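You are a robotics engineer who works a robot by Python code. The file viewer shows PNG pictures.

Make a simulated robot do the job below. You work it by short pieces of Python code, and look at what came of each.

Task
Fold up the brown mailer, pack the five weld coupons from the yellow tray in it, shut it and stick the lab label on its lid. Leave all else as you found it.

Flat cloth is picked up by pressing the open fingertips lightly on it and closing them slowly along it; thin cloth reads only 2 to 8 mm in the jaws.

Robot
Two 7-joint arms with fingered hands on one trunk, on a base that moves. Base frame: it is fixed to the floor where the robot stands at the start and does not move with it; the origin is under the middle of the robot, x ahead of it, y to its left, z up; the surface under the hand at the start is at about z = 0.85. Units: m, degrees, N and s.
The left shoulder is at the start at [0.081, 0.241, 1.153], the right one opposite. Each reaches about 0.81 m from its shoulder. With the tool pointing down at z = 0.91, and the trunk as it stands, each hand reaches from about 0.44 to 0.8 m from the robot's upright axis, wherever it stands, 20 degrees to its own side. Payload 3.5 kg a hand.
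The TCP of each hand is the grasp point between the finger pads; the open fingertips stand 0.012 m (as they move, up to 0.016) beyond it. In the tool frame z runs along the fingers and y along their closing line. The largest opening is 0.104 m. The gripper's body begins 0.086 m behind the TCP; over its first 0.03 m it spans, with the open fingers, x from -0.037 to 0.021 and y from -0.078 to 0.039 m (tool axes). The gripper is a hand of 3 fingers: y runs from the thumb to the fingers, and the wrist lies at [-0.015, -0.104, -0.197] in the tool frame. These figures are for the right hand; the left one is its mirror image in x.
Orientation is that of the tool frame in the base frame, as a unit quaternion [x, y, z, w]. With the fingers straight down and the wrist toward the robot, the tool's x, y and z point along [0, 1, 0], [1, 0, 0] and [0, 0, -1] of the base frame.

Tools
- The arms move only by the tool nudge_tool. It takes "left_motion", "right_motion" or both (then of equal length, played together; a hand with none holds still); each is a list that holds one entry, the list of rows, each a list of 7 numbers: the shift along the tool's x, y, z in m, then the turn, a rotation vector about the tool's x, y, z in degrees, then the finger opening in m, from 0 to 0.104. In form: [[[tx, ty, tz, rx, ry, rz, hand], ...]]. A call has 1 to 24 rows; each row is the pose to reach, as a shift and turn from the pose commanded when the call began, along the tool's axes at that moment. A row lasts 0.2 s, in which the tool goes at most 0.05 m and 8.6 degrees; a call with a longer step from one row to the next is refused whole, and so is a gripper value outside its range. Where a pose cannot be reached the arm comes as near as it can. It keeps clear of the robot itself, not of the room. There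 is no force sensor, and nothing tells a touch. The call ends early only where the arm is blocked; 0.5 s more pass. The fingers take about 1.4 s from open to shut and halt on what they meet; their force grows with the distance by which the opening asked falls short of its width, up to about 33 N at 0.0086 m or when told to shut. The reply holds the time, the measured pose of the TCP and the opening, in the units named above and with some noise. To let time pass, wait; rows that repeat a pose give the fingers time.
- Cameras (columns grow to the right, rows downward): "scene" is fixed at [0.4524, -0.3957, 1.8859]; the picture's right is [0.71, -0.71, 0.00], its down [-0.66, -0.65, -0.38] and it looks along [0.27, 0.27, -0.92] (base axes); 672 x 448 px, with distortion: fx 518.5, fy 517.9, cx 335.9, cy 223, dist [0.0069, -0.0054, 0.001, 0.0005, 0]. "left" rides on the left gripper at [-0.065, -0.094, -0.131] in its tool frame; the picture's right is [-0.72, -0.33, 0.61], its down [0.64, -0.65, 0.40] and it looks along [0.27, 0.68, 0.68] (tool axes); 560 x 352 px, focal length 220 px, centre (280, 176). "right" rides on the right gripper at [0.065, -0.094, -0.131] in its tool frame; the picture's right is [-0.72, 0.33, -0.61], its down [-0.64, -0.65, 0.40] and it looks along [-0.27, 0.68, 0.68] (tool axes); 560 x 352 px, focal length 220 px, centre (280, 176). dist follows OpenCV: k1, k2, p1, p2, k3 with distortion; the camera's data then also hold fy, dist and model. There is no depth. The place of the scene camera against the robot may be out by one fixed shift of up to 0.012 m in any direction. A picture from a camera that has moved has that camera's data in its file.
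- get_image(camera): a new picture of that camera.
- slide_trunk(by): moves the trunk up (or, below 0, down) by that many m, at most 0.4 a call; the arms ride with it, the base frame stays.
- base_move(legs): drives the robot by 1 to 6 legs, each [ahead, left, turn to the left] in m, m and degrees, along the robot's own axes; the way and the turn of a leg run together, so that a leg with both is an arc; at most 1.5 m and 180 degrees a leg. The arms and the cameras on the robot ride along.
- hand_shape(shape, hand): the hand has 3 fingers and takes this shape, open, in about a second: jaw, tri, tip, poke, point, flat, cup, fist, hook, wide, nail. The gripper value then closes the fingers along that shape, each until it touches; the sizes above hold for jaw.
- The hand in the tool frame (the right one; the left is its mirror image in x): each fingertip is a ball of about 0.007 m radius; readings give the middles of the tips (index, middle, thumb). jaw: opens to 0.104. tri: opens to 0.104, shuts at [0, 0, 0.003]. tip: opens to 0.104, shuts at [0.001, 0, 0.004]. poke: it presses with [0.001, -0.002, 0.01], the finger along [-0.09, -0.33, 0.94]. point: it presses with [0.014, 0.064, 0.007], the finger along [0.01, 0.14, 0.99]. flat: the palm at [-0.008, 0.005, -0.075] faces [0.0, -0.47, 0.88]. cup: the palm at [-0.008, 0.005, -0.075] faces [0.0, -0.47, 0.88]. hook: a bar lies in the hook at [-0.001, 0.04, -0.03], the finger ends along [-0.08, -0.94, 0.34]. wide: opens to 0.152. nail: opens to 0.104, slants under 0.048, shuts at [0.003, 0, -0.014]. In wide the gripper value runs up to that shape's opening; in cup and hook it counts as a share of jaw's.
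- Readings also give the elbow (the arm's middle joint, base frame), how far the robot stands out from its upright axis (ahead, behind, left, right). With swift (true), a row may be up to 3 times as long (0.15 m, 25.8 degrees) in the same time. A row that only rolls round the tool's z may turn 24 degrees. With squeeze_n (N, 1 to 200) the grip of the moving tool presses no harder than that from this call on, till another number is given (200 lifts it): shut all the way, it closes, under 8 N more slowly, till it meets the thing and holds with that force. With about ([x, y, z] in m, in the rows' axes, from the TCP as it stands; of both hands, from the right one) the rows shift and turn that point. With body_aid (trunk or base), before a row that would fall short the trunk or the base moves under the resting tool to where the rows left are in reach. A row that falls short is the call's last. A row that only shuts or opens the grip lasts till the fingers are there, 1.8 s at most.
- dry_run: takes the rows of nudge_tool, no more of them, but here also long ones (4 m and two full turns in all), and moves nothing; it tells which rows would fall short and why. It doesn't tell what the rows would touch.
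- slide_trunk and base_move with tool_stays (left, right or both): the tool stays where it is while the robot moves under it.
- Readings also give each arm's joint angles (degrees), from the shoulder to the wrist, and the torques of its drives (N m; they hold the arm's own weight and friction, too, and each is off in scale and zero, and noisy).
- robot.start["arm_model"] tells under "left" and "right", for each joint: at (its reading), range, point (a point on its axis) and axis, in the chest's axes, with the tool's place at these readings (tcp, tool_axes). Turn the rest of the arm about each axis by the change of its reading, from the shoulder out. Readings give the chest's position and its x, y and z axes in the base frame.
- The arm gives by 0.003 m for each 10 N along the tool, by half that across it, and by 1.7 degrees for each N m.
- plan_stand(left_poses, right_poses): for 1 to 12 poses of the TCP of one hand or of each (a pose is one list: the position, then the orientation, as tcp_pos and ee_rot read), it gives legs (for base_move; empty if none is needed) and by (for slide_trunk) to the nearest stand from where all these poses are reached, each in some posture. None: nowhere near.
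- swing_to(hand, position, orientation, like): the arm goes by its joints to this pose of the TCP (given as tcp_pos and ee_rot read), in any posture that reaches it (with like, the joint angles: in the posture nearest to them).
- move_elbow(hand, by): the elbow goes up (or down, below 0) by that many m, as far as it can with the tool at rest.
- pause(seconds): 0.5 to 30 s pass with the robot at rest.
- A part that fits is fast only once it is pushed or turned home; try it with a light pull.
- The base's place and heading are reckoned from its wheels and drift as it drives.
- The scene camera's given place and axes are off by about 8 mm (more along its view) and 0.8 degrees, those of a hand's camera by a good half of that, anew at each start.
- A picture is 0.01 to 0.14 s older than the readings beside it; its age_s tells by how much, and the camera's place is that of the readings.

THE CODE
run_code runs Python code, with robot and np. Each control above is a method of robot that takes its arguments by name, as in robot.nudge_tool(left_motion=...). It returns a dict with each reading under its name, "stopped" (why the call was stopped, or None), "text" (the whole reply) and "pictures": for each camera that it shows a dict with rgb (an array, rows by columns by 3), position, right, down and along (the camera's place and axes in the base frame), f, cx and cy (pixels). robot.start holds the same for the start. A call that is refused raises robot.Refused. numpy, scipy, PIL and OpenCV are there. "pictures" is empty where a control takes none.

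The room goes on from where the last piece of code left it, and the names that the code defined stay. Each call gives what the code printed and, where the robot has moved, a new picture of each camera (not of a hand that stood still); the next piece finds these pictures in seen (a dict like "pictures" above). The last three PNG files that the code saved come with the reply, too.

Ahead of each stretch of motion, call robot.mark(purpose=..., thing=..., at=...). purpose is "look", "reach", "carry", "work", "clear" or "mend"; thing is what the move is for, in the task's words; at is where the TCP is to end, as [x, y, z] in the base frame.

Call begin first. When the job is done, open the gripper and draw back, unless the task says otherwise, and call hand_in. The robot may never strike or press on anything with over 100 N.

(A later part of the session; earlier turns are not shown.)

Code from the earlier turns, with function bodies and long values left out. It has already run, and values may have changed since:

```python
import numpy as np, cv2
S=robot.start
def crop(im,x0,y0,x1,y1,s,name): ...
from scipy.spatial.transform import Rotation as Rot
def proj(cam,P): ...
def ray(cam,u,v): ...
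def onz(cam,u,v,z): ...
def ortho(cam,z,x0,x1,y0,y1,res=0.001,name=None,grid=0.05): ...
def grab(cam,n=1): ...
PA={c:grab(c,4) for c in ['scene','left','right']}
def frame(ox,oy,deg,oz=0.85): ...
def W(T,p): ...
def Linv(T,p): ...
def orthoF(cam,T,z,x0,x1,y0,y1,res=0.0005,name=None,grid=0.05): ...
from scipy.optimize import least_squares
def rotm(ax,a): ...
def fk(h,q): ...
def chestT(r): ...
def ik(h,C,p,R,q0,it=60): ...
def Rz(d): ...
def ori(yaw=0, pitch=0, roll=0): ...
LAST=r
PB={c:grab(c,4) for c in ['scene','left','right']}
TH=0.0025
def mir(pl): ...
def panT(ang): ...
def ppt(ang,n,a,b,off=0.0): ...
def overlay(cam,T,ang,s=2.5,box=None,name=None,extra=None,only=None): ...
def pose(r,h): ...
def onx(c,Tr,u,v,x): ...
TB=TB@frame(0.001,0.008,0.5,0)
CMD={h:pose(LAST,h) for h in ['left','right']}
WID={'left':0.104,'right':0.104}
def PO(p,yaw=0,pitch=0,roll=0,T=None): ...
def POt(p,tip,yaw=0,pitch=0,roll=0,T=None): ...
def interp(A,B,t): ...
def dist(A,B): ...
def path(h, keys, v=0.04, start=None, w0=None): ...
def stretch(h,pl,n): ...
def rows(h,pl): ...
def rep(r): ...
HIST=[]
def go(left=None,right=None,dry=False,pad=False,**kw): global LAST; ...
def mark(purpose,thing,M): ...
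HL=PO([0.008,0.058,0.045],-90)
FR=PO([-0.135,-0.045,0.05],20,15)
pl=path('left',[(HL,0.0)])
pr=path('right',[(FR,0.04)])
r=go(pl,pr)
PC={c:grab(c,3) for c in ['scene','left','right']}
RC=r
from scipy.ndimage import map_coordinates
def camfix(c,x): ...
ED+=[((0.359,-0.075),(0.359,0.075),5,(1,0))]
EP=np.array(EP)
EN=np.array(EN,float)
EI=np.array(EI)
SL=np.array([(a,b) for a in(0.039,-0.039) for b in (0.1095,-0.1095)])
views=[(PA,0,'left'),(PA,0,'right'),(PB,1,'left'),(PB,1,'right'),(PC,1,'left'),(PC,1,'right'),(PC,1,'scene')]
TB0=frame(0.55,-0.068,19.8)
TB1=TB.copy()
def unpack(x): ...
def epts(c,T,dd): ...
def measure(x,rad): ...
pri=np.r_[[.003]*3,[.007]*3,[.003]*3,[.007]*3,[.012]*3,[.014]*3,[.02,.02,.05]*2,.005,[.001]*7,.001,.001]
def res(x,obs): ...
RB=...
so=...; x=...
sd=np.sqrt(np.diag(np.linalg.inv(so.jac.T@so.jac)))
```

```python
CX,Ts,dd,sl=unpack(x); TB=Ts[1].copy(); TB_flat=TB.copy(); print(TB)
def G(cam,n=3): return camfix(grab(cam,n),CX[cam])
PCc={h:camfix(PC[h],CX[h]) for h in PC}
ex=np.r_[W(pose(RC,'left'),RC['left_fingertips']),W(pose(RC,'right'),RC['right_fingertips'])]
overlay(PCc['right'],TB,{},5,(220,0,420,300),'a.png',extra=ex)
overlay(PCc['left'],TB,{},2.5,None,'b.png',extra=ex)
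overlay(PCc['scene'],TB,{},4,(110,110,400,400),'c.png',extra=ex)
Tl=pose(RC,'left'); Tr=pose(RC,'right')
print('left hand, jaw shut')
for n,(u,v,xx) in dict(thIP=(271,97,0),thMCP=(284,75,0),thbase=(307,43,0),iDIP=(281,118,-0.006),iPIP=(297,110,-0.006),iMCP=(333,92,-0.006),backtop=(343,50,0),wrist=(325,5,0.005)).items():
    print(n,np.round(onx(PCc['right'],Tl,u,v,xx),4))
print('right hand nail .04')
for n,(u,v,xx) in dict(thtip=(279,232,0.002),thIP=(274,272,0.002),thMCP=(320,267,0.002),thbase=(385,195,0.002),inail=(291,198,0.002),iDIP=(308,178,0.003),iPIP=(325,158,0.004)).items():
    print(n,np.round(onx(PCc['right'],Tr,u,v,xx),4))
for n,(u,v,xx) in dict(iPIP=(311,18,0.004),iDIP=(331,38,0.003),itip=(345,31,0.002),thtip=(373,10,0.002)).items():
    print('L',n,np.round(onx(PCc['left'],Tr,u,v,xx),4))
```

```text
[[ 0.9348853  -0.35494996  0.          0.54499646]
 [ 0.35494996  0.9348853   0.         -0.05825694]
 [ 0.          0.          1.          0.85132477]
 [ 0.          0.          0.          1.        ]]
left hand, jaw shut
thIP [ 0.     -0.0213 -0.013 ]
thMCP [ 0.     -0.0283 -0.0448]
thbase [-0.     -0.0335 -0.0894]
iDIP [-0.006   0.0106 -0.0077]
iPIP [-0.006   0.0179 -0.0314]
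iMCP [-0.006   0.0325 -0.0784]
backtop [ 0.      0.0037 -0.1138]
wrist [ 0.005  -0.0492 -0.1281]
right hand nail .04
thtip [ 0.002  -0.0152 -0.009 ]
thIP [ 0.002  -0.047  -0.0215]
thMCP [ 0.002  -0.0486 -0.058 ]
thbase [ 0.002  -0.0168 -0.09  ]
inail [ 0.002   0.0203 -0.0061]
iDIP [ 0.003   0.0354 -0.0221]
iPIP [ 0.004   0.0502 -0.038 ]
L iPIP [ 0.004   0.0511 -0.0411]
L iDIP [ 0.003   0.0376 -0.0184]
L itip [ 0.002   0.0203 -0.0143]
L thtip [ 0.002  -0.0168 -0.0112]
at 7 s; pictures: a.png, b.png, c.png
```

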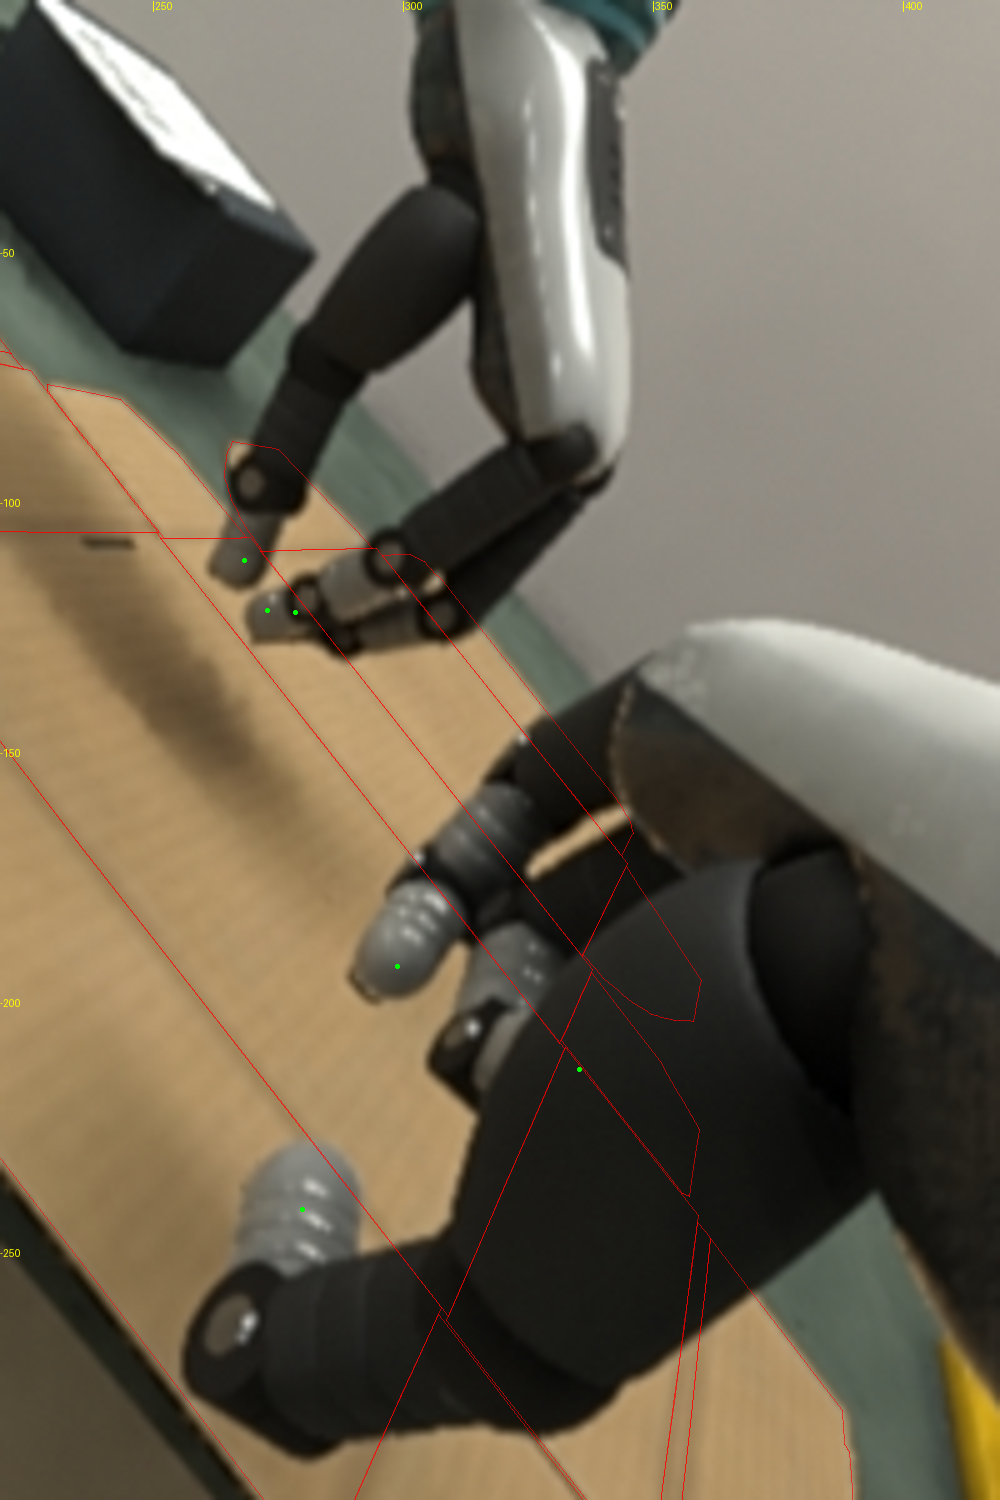

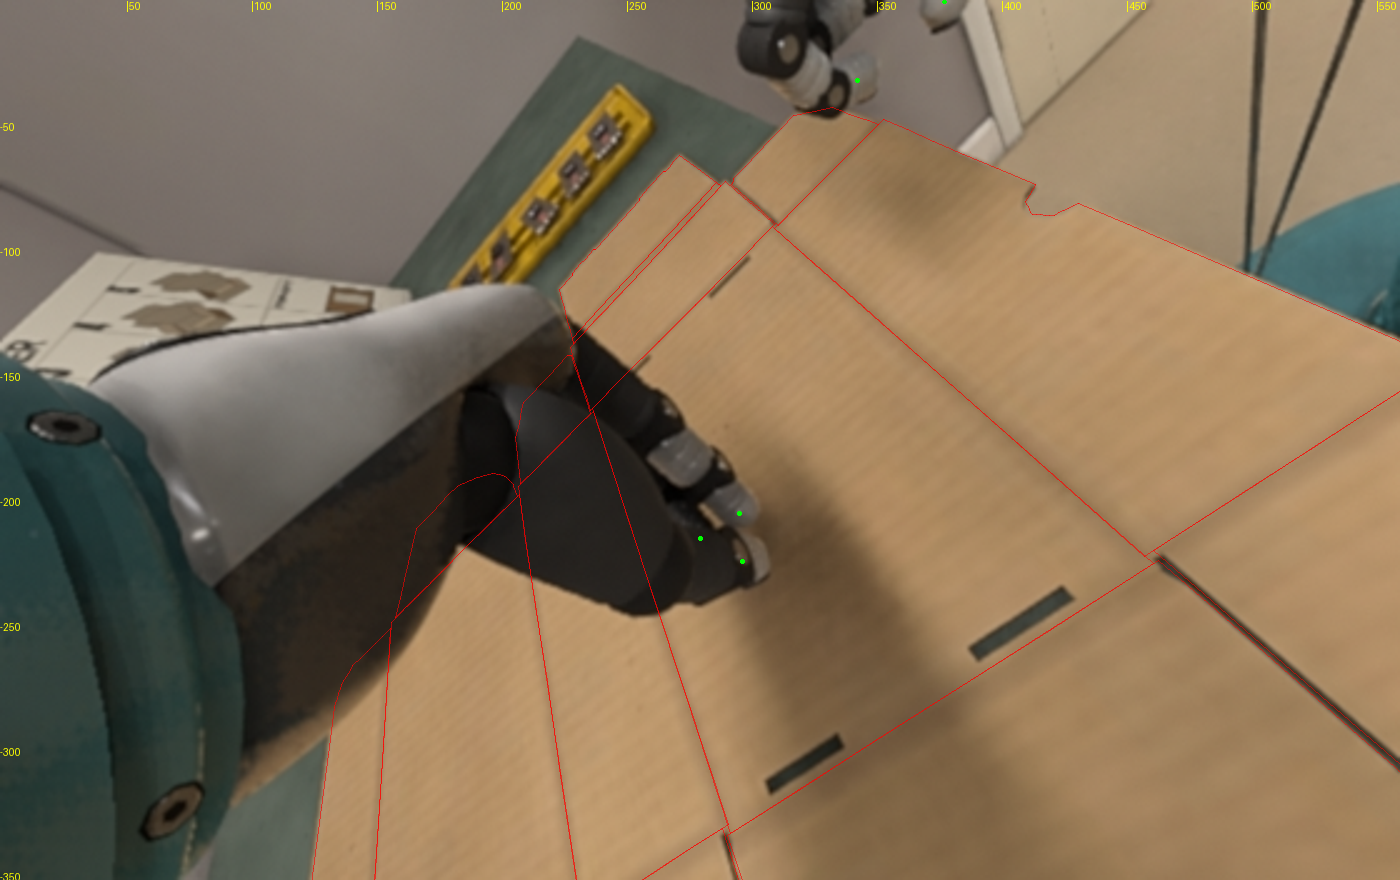

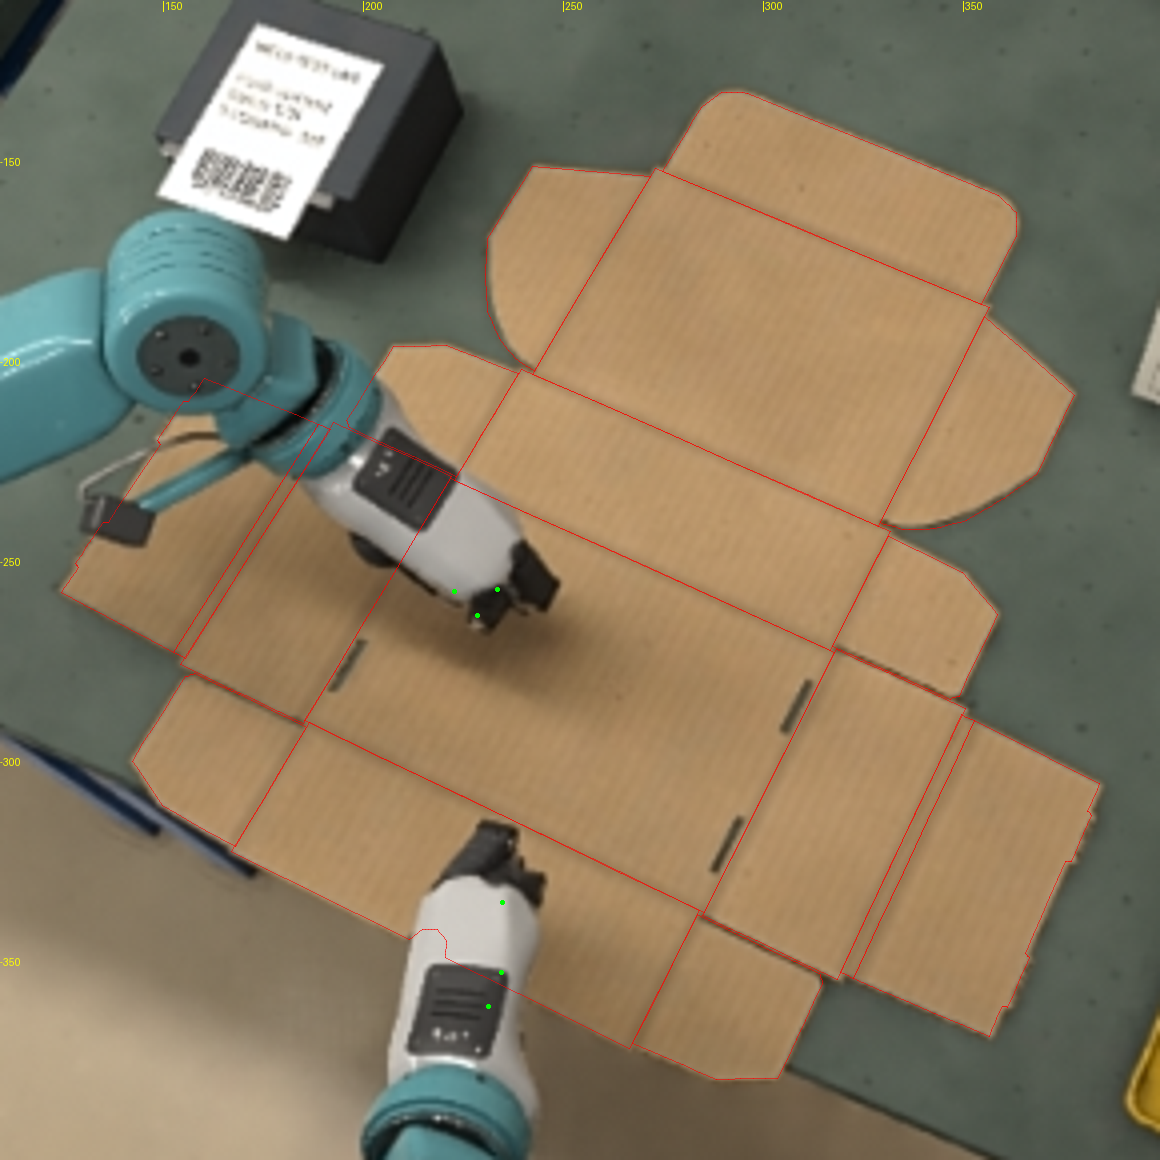

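```python
# bench edge in the box frame
print([np.round(Linv(TB,onz(PCc['scene'],u,v,TB[2,3])),4) for u,v in [(306.5,376.7),(340,390.5),(140,308)]])
def sync(*hs):
    for h in hs or ('left','right'): CMD[h]=pose(LAST,h)
sync('left')
HOLD=PO([0.008,0.058,0.0115],-90)
TT=np.array([0.0019,-0.0245,-0.0151])
def fw(phi,r,d=0.009,b=-0.05):
    p=np.radians(phi); return POt([-0.074-r*np.cos(p)-d*np.sin(p),b,0.00125+r*np.sin(p)-d*np.cos(p)],TT,20,25)
U0=POt([-0.161,-0.05,-0.006],TT,20,25)
print(Linv(TB,W(CMD['right'],TT)))
pl=path('left',[(PO([0.008,0.058,0.02],-90),0,0.02),(HOLD,0,0.005)])
pr=path('right',[(POt([-0.166,-0.05,0.012],TT,20,23),0.04,0.02),(U0,0.04,0.01)])
mark('reach','brown mailer',U0)
r=go(pl,pr)
c=G('right'); overlay(c,TB,{},4,(150,100,400,352),'a.png',extra=W(pose(r,'right'),r['right_fingertips']))
print(Linv(TB,W(pose(r,'right'),r['right_fingertips'])),Linv(TB,W(pose(r,'left'),r['left_fingertips'])))
```

```text
[array([-0.1228, -0.1845,  0.    ]), array([-0.1185, -0.2533,  0.    ]), array([-0.1453,  0.1786,  0.    ])]
[-0.1596474  -0.0541637   0.05691965]
t 8.6 stopped None
  left box [0.0077 0.0576 0.0133] err mm [-0.3 -0.4  1.8] deg 0.5 w 0.0 jaw q [60.2, 24.3, -58.6, 76.8, 82.9, -70.1, -52.1]
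     tips [[-0.0072, 0.0014, 0.0028], [0.0102, 0.0018, 0.0033], [0.0007, -0.0006, 0.0012]] tq [10.41, 0.39, 3.86, 1.92, 0.25, -0.25, -0.03] elbow [-0.2    0.33   0.207]
  right box [-0.1341 -0.0423 -0.0078] err mm [-0.7 -0.3  1.5] deg 0.3 w 0.0404 nail q [32.9, 33.7, -84.8, 127.8, -29.8, -73.7, 74.5]
     tips [[0.0006, 0.0265, -0.0136], [-0.0084, -0.0034, -0.0464], [0.0016, -0.0276, -0.0145]] tq [7.28, 0.75, 3.24, 7.45, -0.81, 0.35, 0.27] elbow [-0.318 -0.395  0.123]
  TEXT: ["left joints allow a turn about the tool's z of: [60.0, -140.0]", "right joints allow a turn about the tool's z of: [20.0, -110.0]"]
[[-0.11723996 -0.03557165  0.01577455]
 [-0.1527247  -0.05806336  0.03268037]
 [-0.16396391 -0.05140668 -0.0064683 ]] [[0.0005608  0.05611197 0.01043974]
 [0.01796517 0.05580204 0.01003726]
 [0.0084412  0.05815837 0.01207729]]
at 9 s; pictures: scene, right, left, a.png
```

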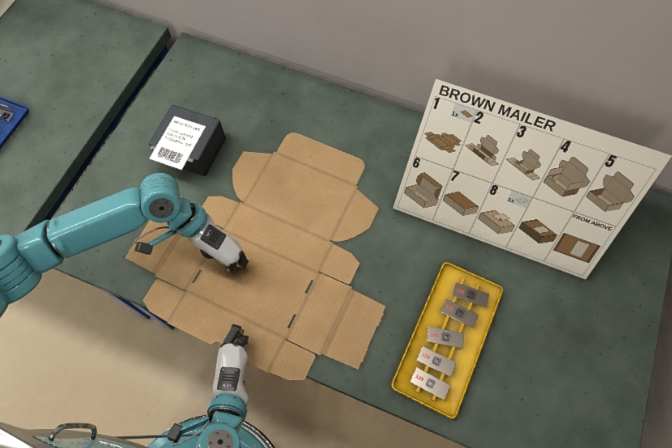

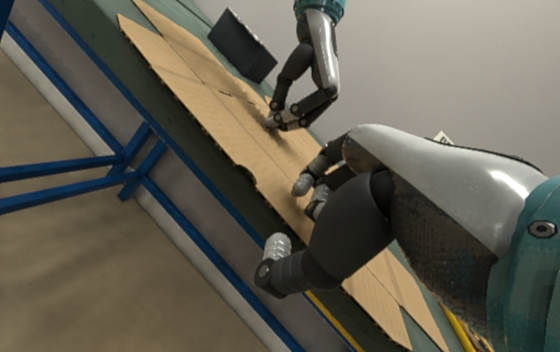

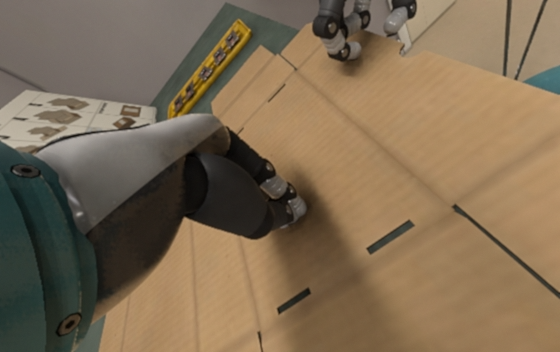

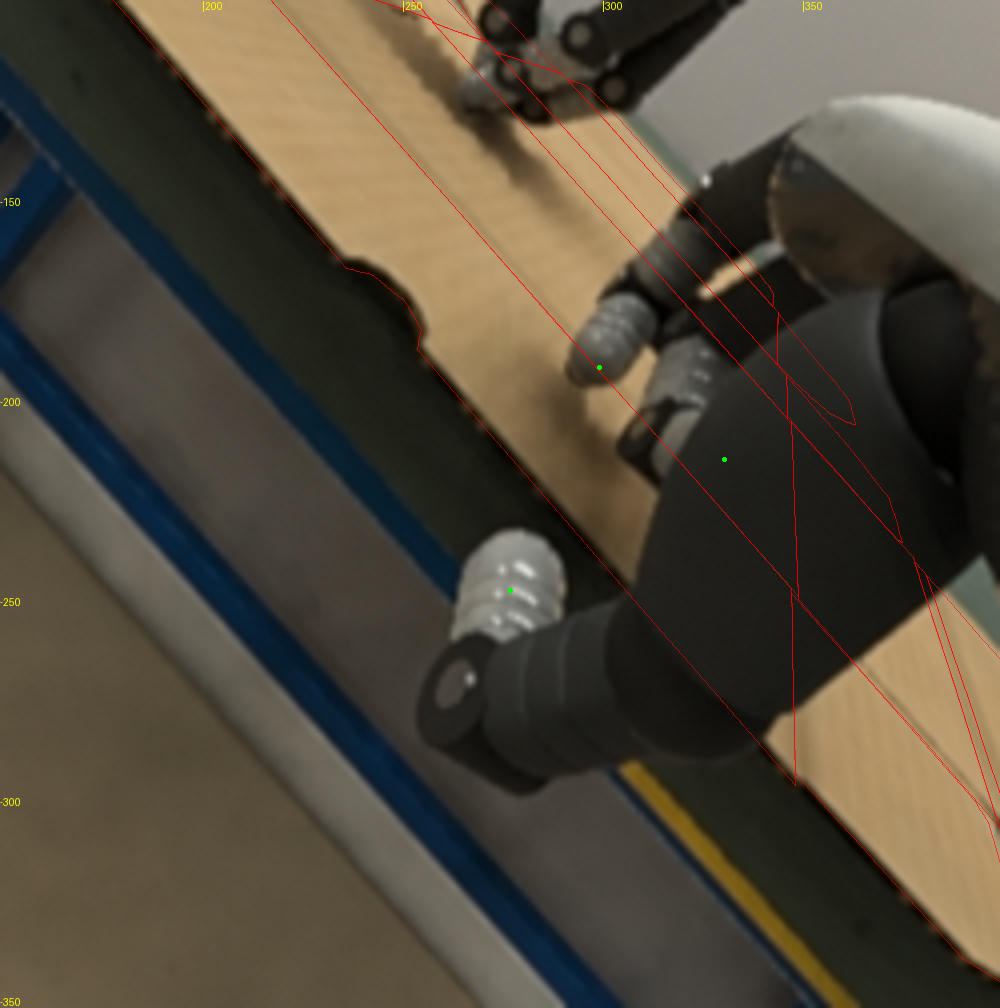

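```python
TT=np.array([0.0016,-0.0276,-0.0145])
keys=[(POt([-0.146,-0.05,-0.0065],TT,20,25),None,0.01),(fw(8,0.068),None,0.01)]+[(fw(p,r_),None,0.02) for p,r_ in [(20,0.065),(34,0.062),(48,0.06),(62,0.059),(76,0.058),(90,0.058),(102,0.058),(112,0.058)]]
mark('work','brown mailer front wall',keys[-1][0])
r=go(None,path('right',keys))
PD={h:G(h,2) for h in ['scene','left','right']}
r=go(None,path('right',[(fw(p,0.058),None,0.02) for p in (100,86,72)]))
PE={h:G(h,2) for h in ['scene','left','right']}
overlay(PD['left'],TB,{'front':112},2,None,'a.png')
overlay(PE['left'],TB,{'front':90},2,None,'b.png')
overlay(PE['scene'],TB,{'front':90},4,(110,110,400,400),'c.png')
```

```text
t 11.6 stopped None
  left box [0.0089 0.057  0.0132] err mm [ 0.9 -1.   1.7] deg 0.5 w 0.0 jaw q [60.2, 24.2, -58.6, 76.7, 82.9, -70.0, -52.3]
     tips [[-0.0059, -0.0029, 0.0018], [0.0102, 0.0018, 0.0033], [0.0024, 0.0022, 0.0003]] tq [10.69, 0.3, 4.12, 2.45, 0.18, -0.29, 0.04] elbow [-0.2    0.328  0.205]
  right box [-0.0328 -0.041   0.0582] err mm [-2.  -0.1  1.3] deg 0.2 w 0.0411 nail q [47.6, 31.6, -74.6, 123.0, -7.2, -70.7, 66.9]
     tips [[0.0006, 0.0265, -0.0136], [-0.0084, -0.0034, -0.0464], [0.0016, -0.0271, -0.0164]] tq [13.88, -0.1, 6.38, 4.5, -1.31, 0.68, 0.33] elbow [-0.256 -0.388  0.161]
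  TEXT: ["right joints allow a turn about the tool's z of: [80.0, -80.0]"]
t 13.1 stopped None
  left box [0.0089 0.0572 0.0129] err mm [ 0.9 -0.8  1.4] deg 0.5 w 0.0 jaw q [60.2, 24.3, -58.6, 76.7, 82.9, -70.0, -52.2]
     tips [[-0.0059, -0.0029, 0.0018], [0.0102, 0.0018, 0.0033], [0.0024, 0.0022, 0.0003]] tq [11.08, 0.74, 4.29, 2.7, 0.17, -0.19, 0.07] elbow [-0.201  0.33   0.203]
  right box [-0.0695 -0.0398  0.0523] err mm [1.1 1.1 0.1] deg 0.2 w 0.0402 nail q [44.1, 32.5, -77.5, 128.7, -12.8, -75.1, 68.6]
     tips [[0.0006, 0.0265, -0.0136], [-0.0084, -0.0034, -0.0464], [0.0035, -0.028, -0.0148]] tq [10.78, 0.23, 4.6, 5.61, -0.85, 0.42, 0.29] elbow [-0.273 -0.392  0.151]
  TEXT: ["right joints allow a turn about the tool's z of: [80.0, -90.0]"]
at 13 s; pictures: scene, right, a.png, b.png, c.png
```

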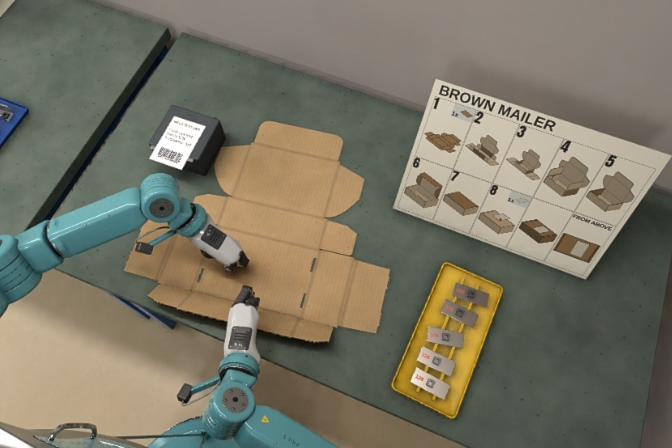

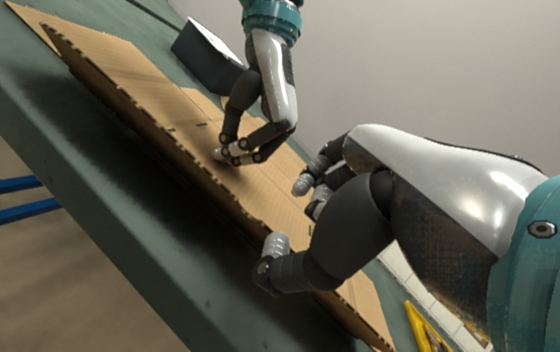

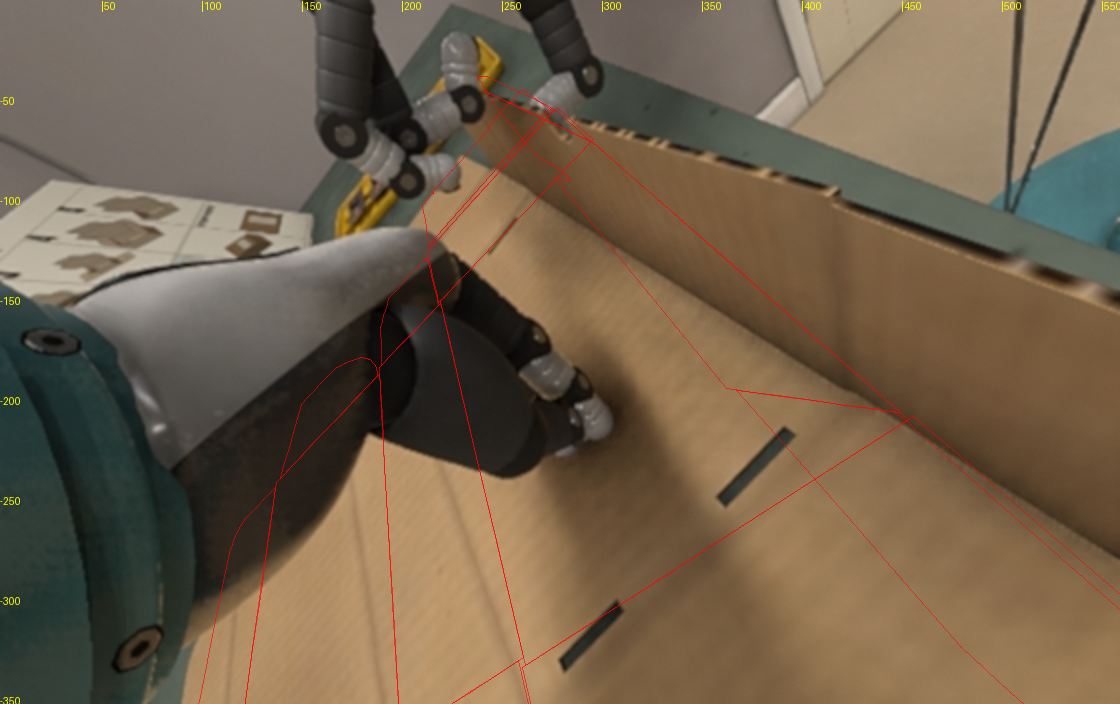

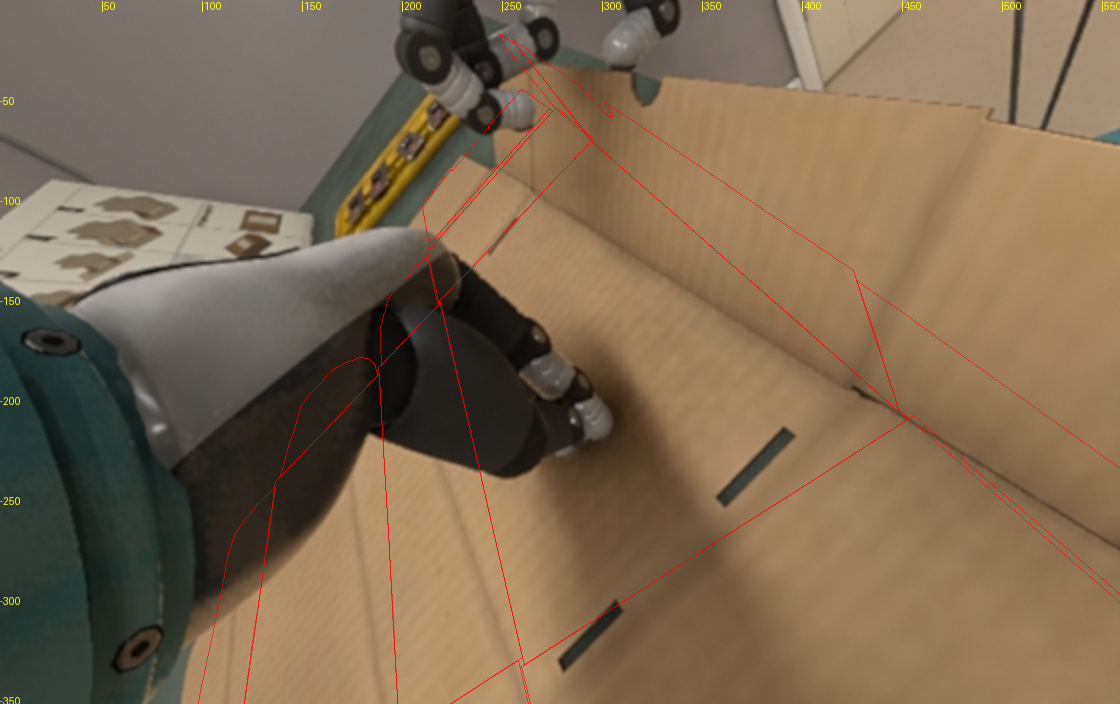

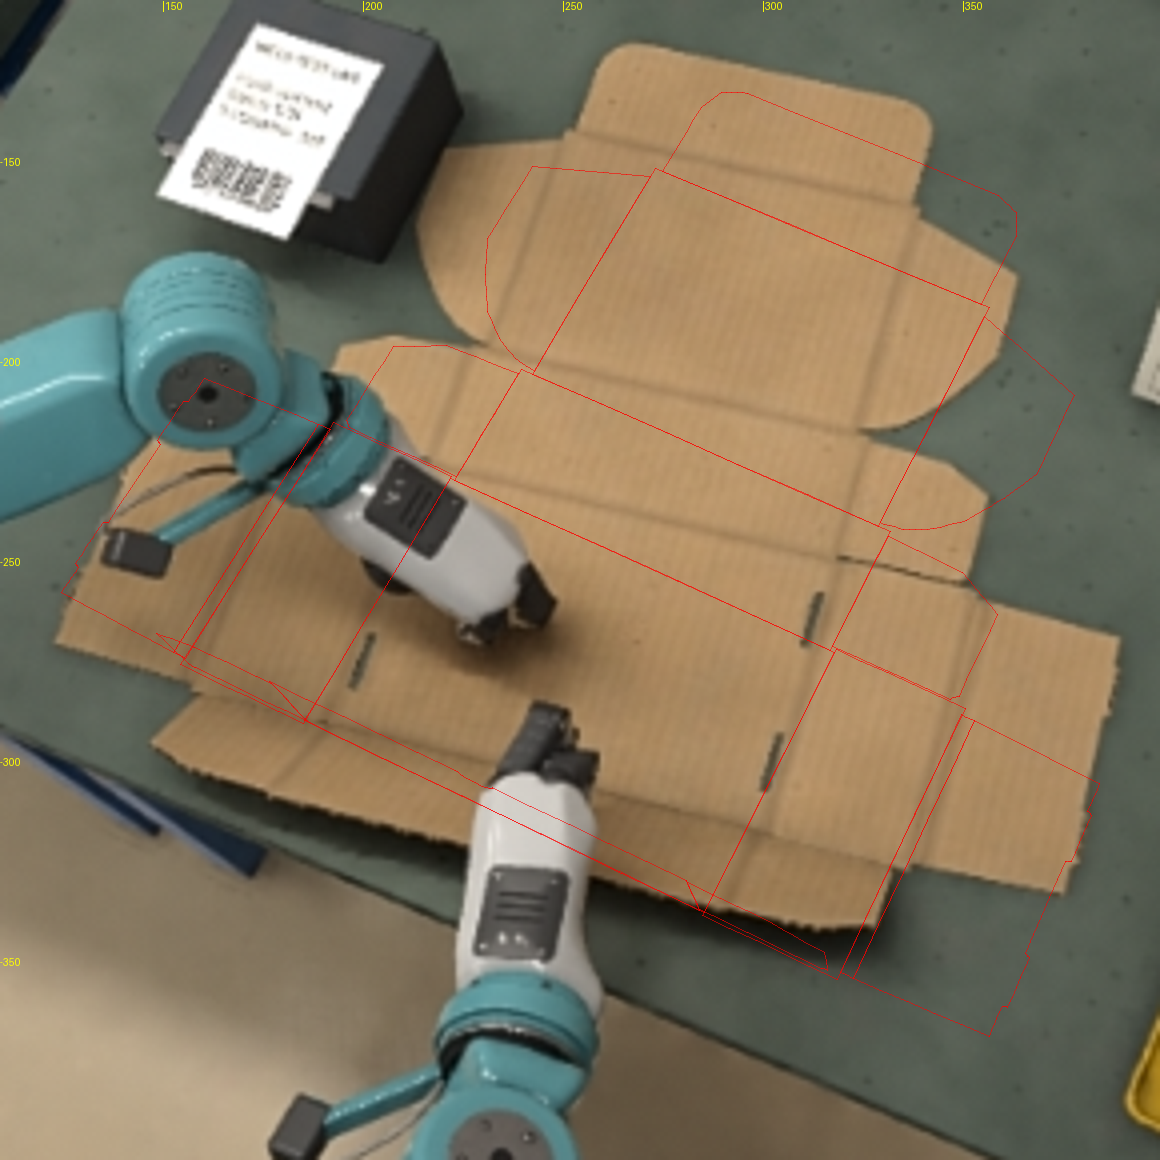

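```python
def px(X,Y,s,box=(0,0)): return ((X+0.5)/s+box[0]-0.5,(Y+0.5)/s+box[1]-0.5)
def fit(pts,free,T0,ang0,pose_free=True,show=True,sig=None):
    def mk(x):
        T=T0@frame(x[0]/1000,x[1]/1000,x[2],0) if pose_free else T0
        a=dict(ang0); a.update({n:x[3+i] for i,n in enumerate(free)}); return T,a
    def f(x):
        T,a=mk(x); Ts=panT(a); o=[x[:3]*(0.01 if sig is None else 1/np.array(sig))]
        for c,n,A,B,uv in pts:
            o.append(proj(c,W(T@Ts[n],[A,B,TH/2]))-np.array(uv))
        o.append([(x[3+i]-ang0.get(n,0))*0.002 for i,n in enumerate(free)])
        return np.concatenate(o)
    so=least_squares(f,np.r_[0,0,0,[ang0.get(n,0) for n in free]],loss='soft_l1')
    T,a=mk(so.x)
    if show: print('shift',np.round(so.x[:3],1),{n:round(a[n],1) for n in free},'res',np.round(so.fun[3:3+2*len(pts)].reshape(-1,2),1).tolist())
    return T,a
c=PE['scene']; q=lambda X,Y:px(X,Y,4,(110,110)); l=PE['left']; ql=lambda X,Y:px(X,Y,2)
pts=[(c,'inR',0.0685,-0.266,q(1120,637)),(c,'inR',-0.0685,-0.266,q(1065,893)),(c,'inL',-0.0685,0.266,q(56,643)),(c,'duR',0.262,-0.169,q(1017,274)),(c,'lid',0.291,0.105,q(565,131)),
 (c,'base',0.039,-0.1095,q(813,620)),(c,'base',-0.039,-0.1095,q(772,762)),(c,'base',-0.039,0.1095,q(362,660)),
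 (l,'base',-0.039,0.1095,ql(756,466)),(l,'base',0.039,0.1095,ql(591,636)),
 (c,'feR',-0.129,-0.1825,q(876,928)),(c,'feL',-0.129,0.1825,q(152,743)),(l,'front',-0.147,0.112,ql(991,108)),(l,'front',-0.147,0.01,ql(662,77))]
T1,a1=fit(pts,['front'],TB,{'front':60})
l=PD['left']
fit([(l,'base',-0.039,0.1095,ql(756,466)),(l,'base',0.039,0.1095,ql(591,636)),(l,'front',-0.147,0.112,ql(836,194))],['front'],T1,{'front':90},pose_free=False)
print('thumb in new frame',Linv(T1,W(pose(LAST,'right'),LAST['right_fingertips'][2])),Linv(T1,W(pose(HIST[-2],'right'),HIST[-2]['right_fingertips'][2])))
overlay(PE['left'],T1,a1,2,None,'a.png')
overlay(PE['right'],T1,a1,2.5,None,'b.png')
overlay(PE['scene'],T1,a1,4,(110,90,400,380),'c.png')
```

```text
shift [25.4  3.4 11.2] {'front': np.float64(44.7)} res [[-0.5, 0.0], [-0.6, 0.1], [0.6, 0.6], [0.2, 0.9], [0.2, 0.3], [-0.0, 0.0], [0.3, 0.0], [0.6, 0.5], [0.3, 1.4], [1.1, 0.2], [0.1, -0.4], [0.2, 0.5], [-1.3, 0.1], [2.8, -0.2]]
shift [0. 0. 0.] {'front': np.float64(78.2)} res [[0.6, 1.6], [1.5, 0.4], [-0.4, -0.5]]
thumb in new frame [-0.13326656 -0.0252551   0.05379747] [-0.09701363 -0.03551894  0.06154662]
at 13 s; pictures: a.png, b.png, c.png
```

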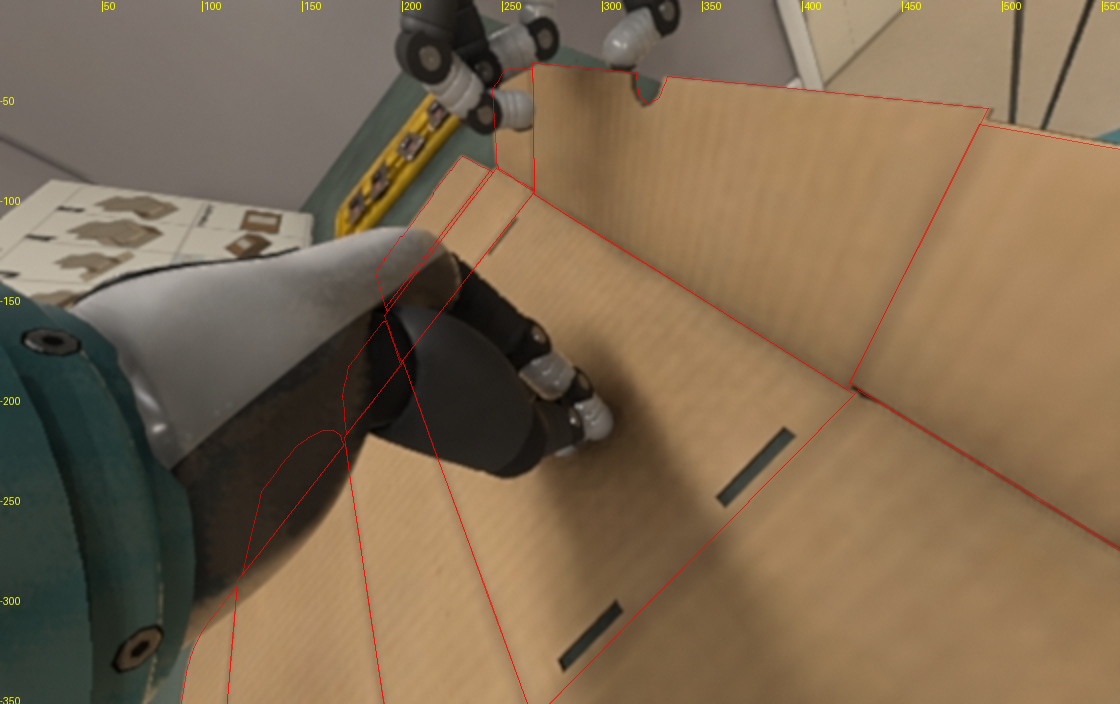

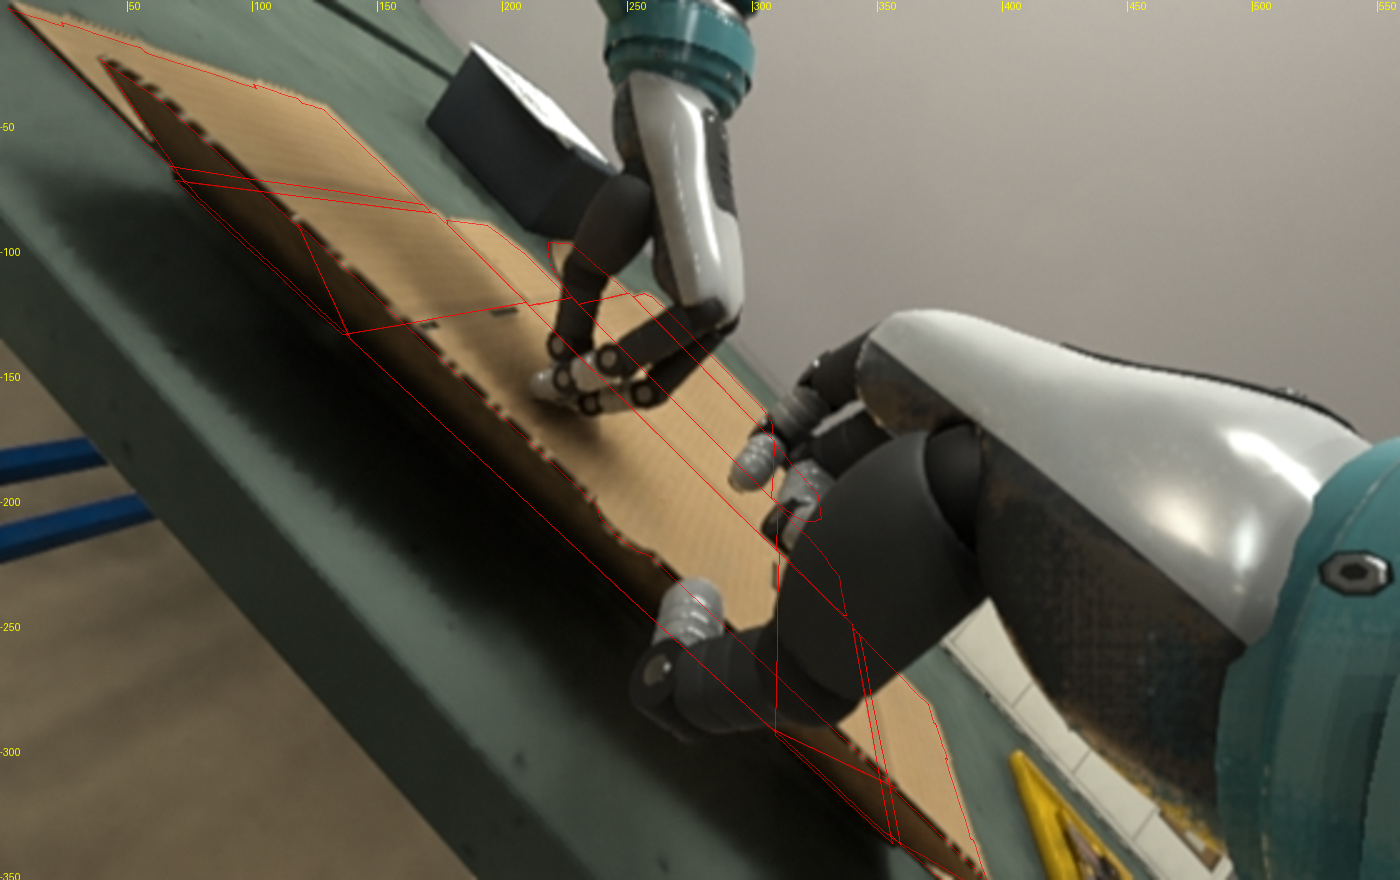

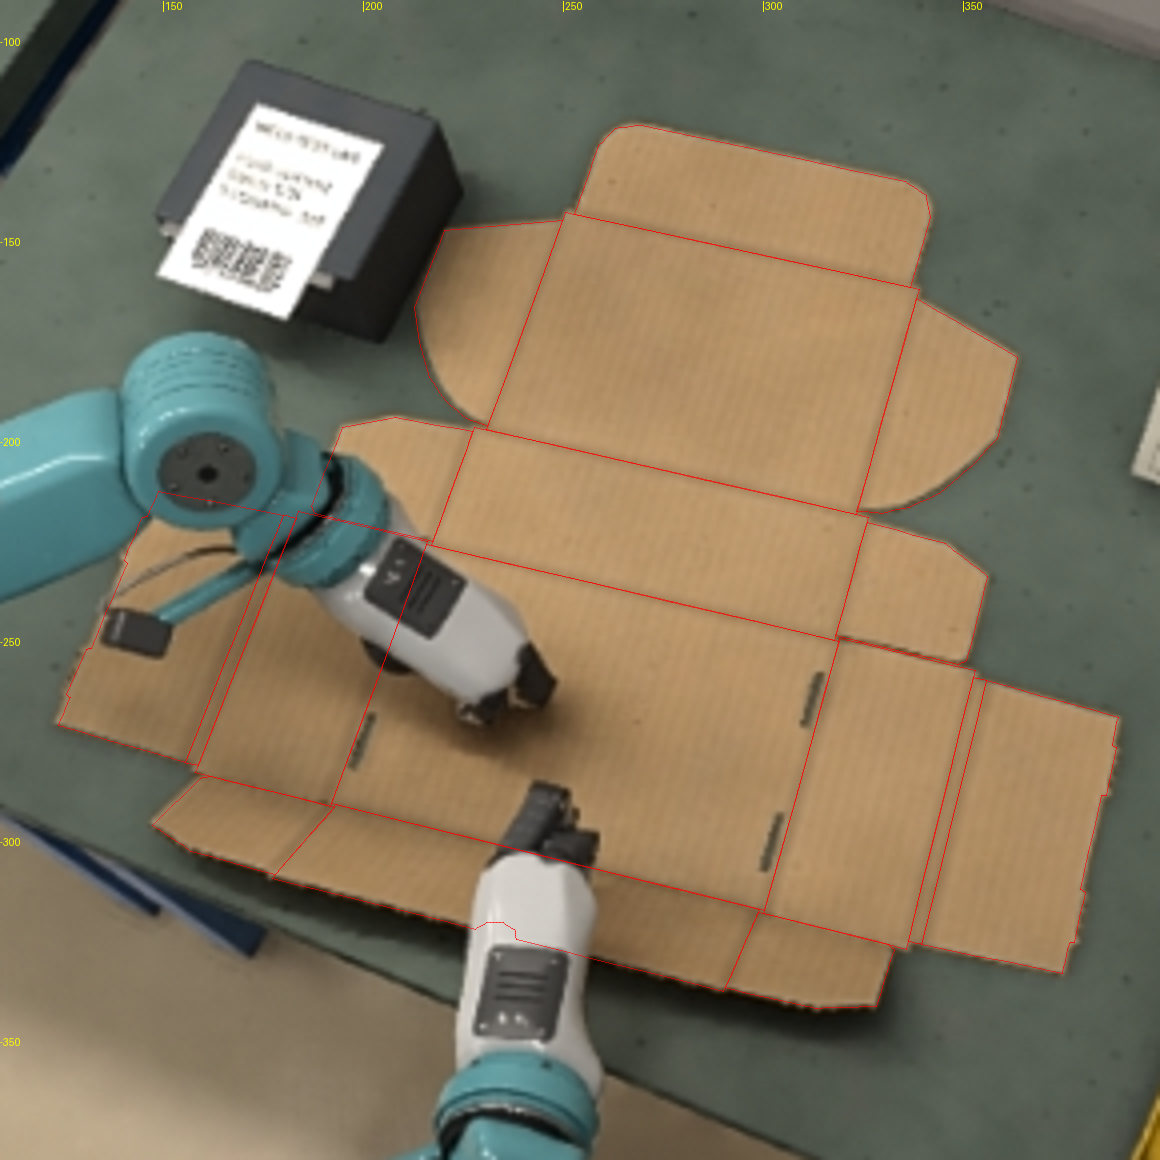

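```python
TB=T1.copy(); ANG=dict(a1)
print(Linv(TB,CMD['left'][:3,3]))
up=CMD['left'].copy(); up[2,3]+=0.014
H1=PO([0.003,0.055,0.026],-90)
mark('mend','brown mailer',H1)
r=go(path('left',[(up,0.01,0.02),(H1,0.07,0.004)])+[(H1,0.07)])
def tips(h,r=None):
    r=LAST if r is None else r; return Linv(TB,W(pose(r,h),r[h+'_fingertips']))
print(np.round(tips('left'),4))
c=G('right'); overlay(c,TB,None,5,(170,20,350,200),'a.png',extra=W(TB,tips('left')))
```

```text
[-0.00645258  0.05691121  0.0115    ]
t 15.0 stopped None
  left box [0.0034 0.0539 0.0244] err mm [ 0.4 -1.1 -1.6] deg 0.2 w 0.061 jaw q [59.8, 26.0, -57.8, 81.7, 77.0, -66.6, -37.9]
     tips [[-0.0061, 0.0398, 0.004], [0.0112, 0.0393, 0.0037], [0.0001, -0.0401, 0.0036]] tq [12.4, 0.61, 5.84, 3.31, 0.39, 0.48, -0.04] elbow [-0.16   0.374  0.206]
  right box [-0.1011 -0.0238  0.052 ] err mm [ 1.7  1.  -0.2] deg 0.2 w 0.0416 nail q [44.1, 32.5, -77.5, 128.7, -12.7, -75.2, 68.5]
     tips [[0.0006, 0.0265, -0.0136], [-0.0084, -0.0034, -0.0464], [0.0036, -0.0291, -0.015]] tq [10.29, 0.44, 4.59, 5.97, -0.89, 0.48, 0.33] elbow [-0.37  -0.33   0.151]
  TEXT: ["left joints allow a turn about the tool's z of: [60.0, -140.0]"]
[[-0.0026  0.0141  0.0204]
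 [ 0.0147  0.0147  0.0207]
 [ 0.0034  0.094   0.0208]]
at 15 s; pictures: scene, left, a.png
```

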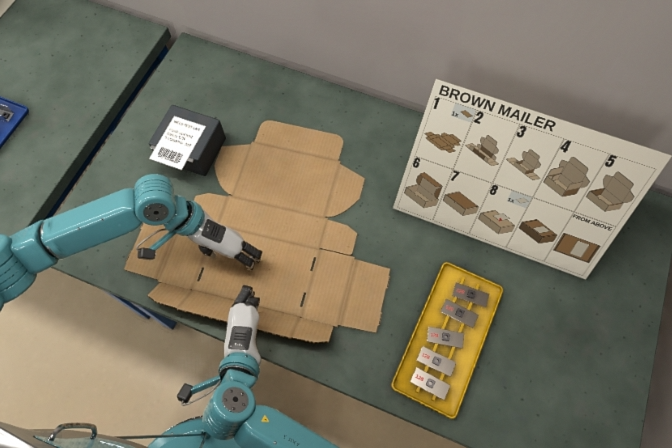

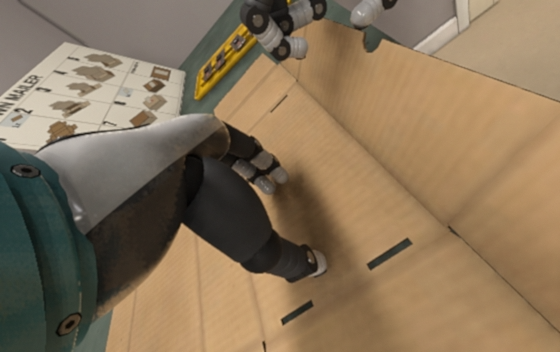

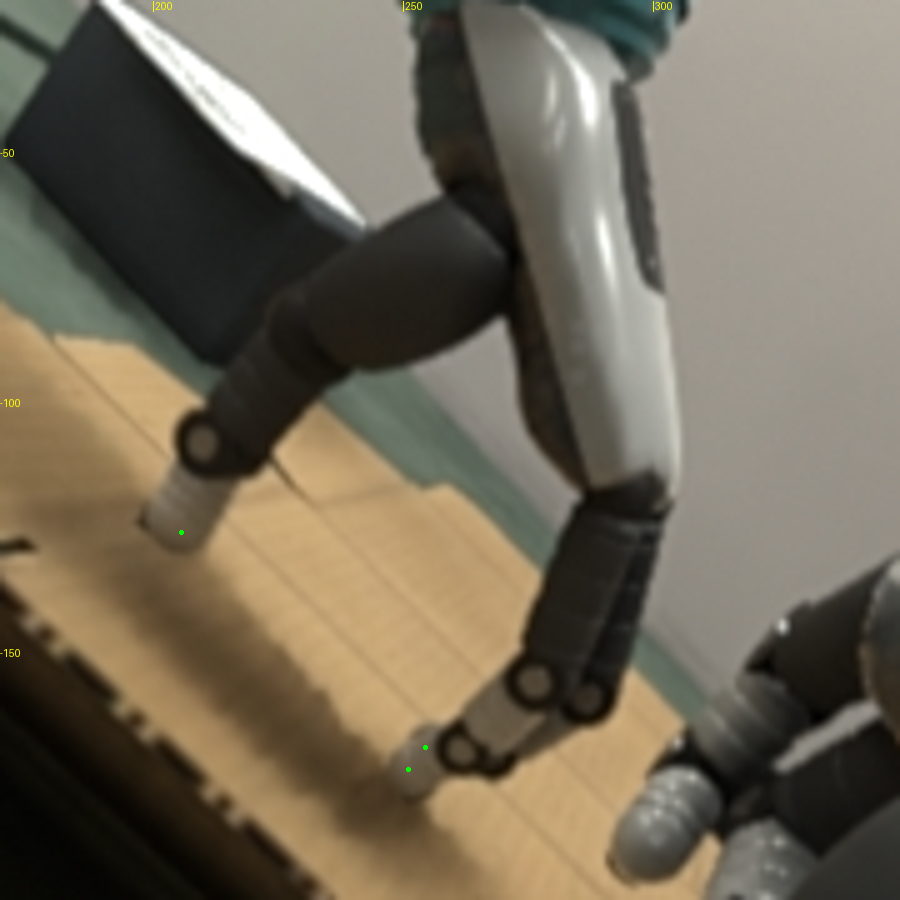

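```python
T2=TB_flat@frame(-0.035,0.0,0,0)
def fwT(phi,r,T,d=0.009,b=-0.065,pitch=25):
    p=np.radians(phi); return POt([-0.074-r*np.cos(p)-d*np.sin(p),b,0.00125+r*np.sin(p)-d*np.cos(p)],TT,20,pitch,T=T)
n=6
pl=path('left',[(PO([0.003,0.055,0.0125],-90),None,0.007)])
pr=path('right',[(fwT(41,0.076,TB,b=-0.035),None,0.007)]); pr=stretch('right',pr,len(pl))
for i in range(1,n+1):
    t=i/n; t=t*t*(3-2*t)*0.5+0.5*t; Ti=interp(TB,T2,t)
    pl.append((PO([0.003,0.055,0.0125],-90,T=Ti),0.07)); pr.append((fwT(40,0.076-0.016*t,Ti,b=-0.035-0.03*t),0.04))
mark('mend','brown mailer',pl[-1][0])
r=go(pl,pr)
PF={h:G(h,2) for h in ['scene','left','right']}
overlay(PF['left'],T2,ANG,2,None,'a.png')
overlay(PF['scene'],T2,ANG,4,(110,110,400,400),'c.png')
```

```text
t 17.2 stopped None
  left box [-0.0439  0.0604  0.0136] err mm [ 2.4 -1.4  1.1] deg 1.1 w 0.0698 jaw q [57.0, 29.2, -60.0, 89.4, 80.4, -67.7, -44.3]
     tips [[-0.0065, 0.0417, 0.0044], [0.0112, 0.0423, 0.0034], [-0.0009, -0.0432, 0.0032]] tq [8.46, 0.8, 3.51, 2.49, 0.21, -0.53, 0.05] elbow [-0.172  0.392  0.199]
  right box [-0.1651 -0.0266  0.0317] err mm [-0.3  1.3  0.2] deg 0.3 w 0.0406 nail q [35.2, 36.2, -81.6, 135.9, -23.8, -78.0, 69.9]
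     tips [[0.0006, 0.0265, -0.0136], [-0.0084, -0.0034, -0.0464], [0.0013, -0.028, -0.0155]] tq [8.0, 0.47, 3.35, 6.43, -0.78, 0.35, 0.23] elbow [-0.408 -0.337  0.136]
  TEXT: ["left joints allow a turn about the tool's z of: [130.0, -140.0]", "right joints allow a turn about the tool's z of: [10.0, -100.0]"]
at 17 s; pictures: scene, right, left, a.png, c.png
```

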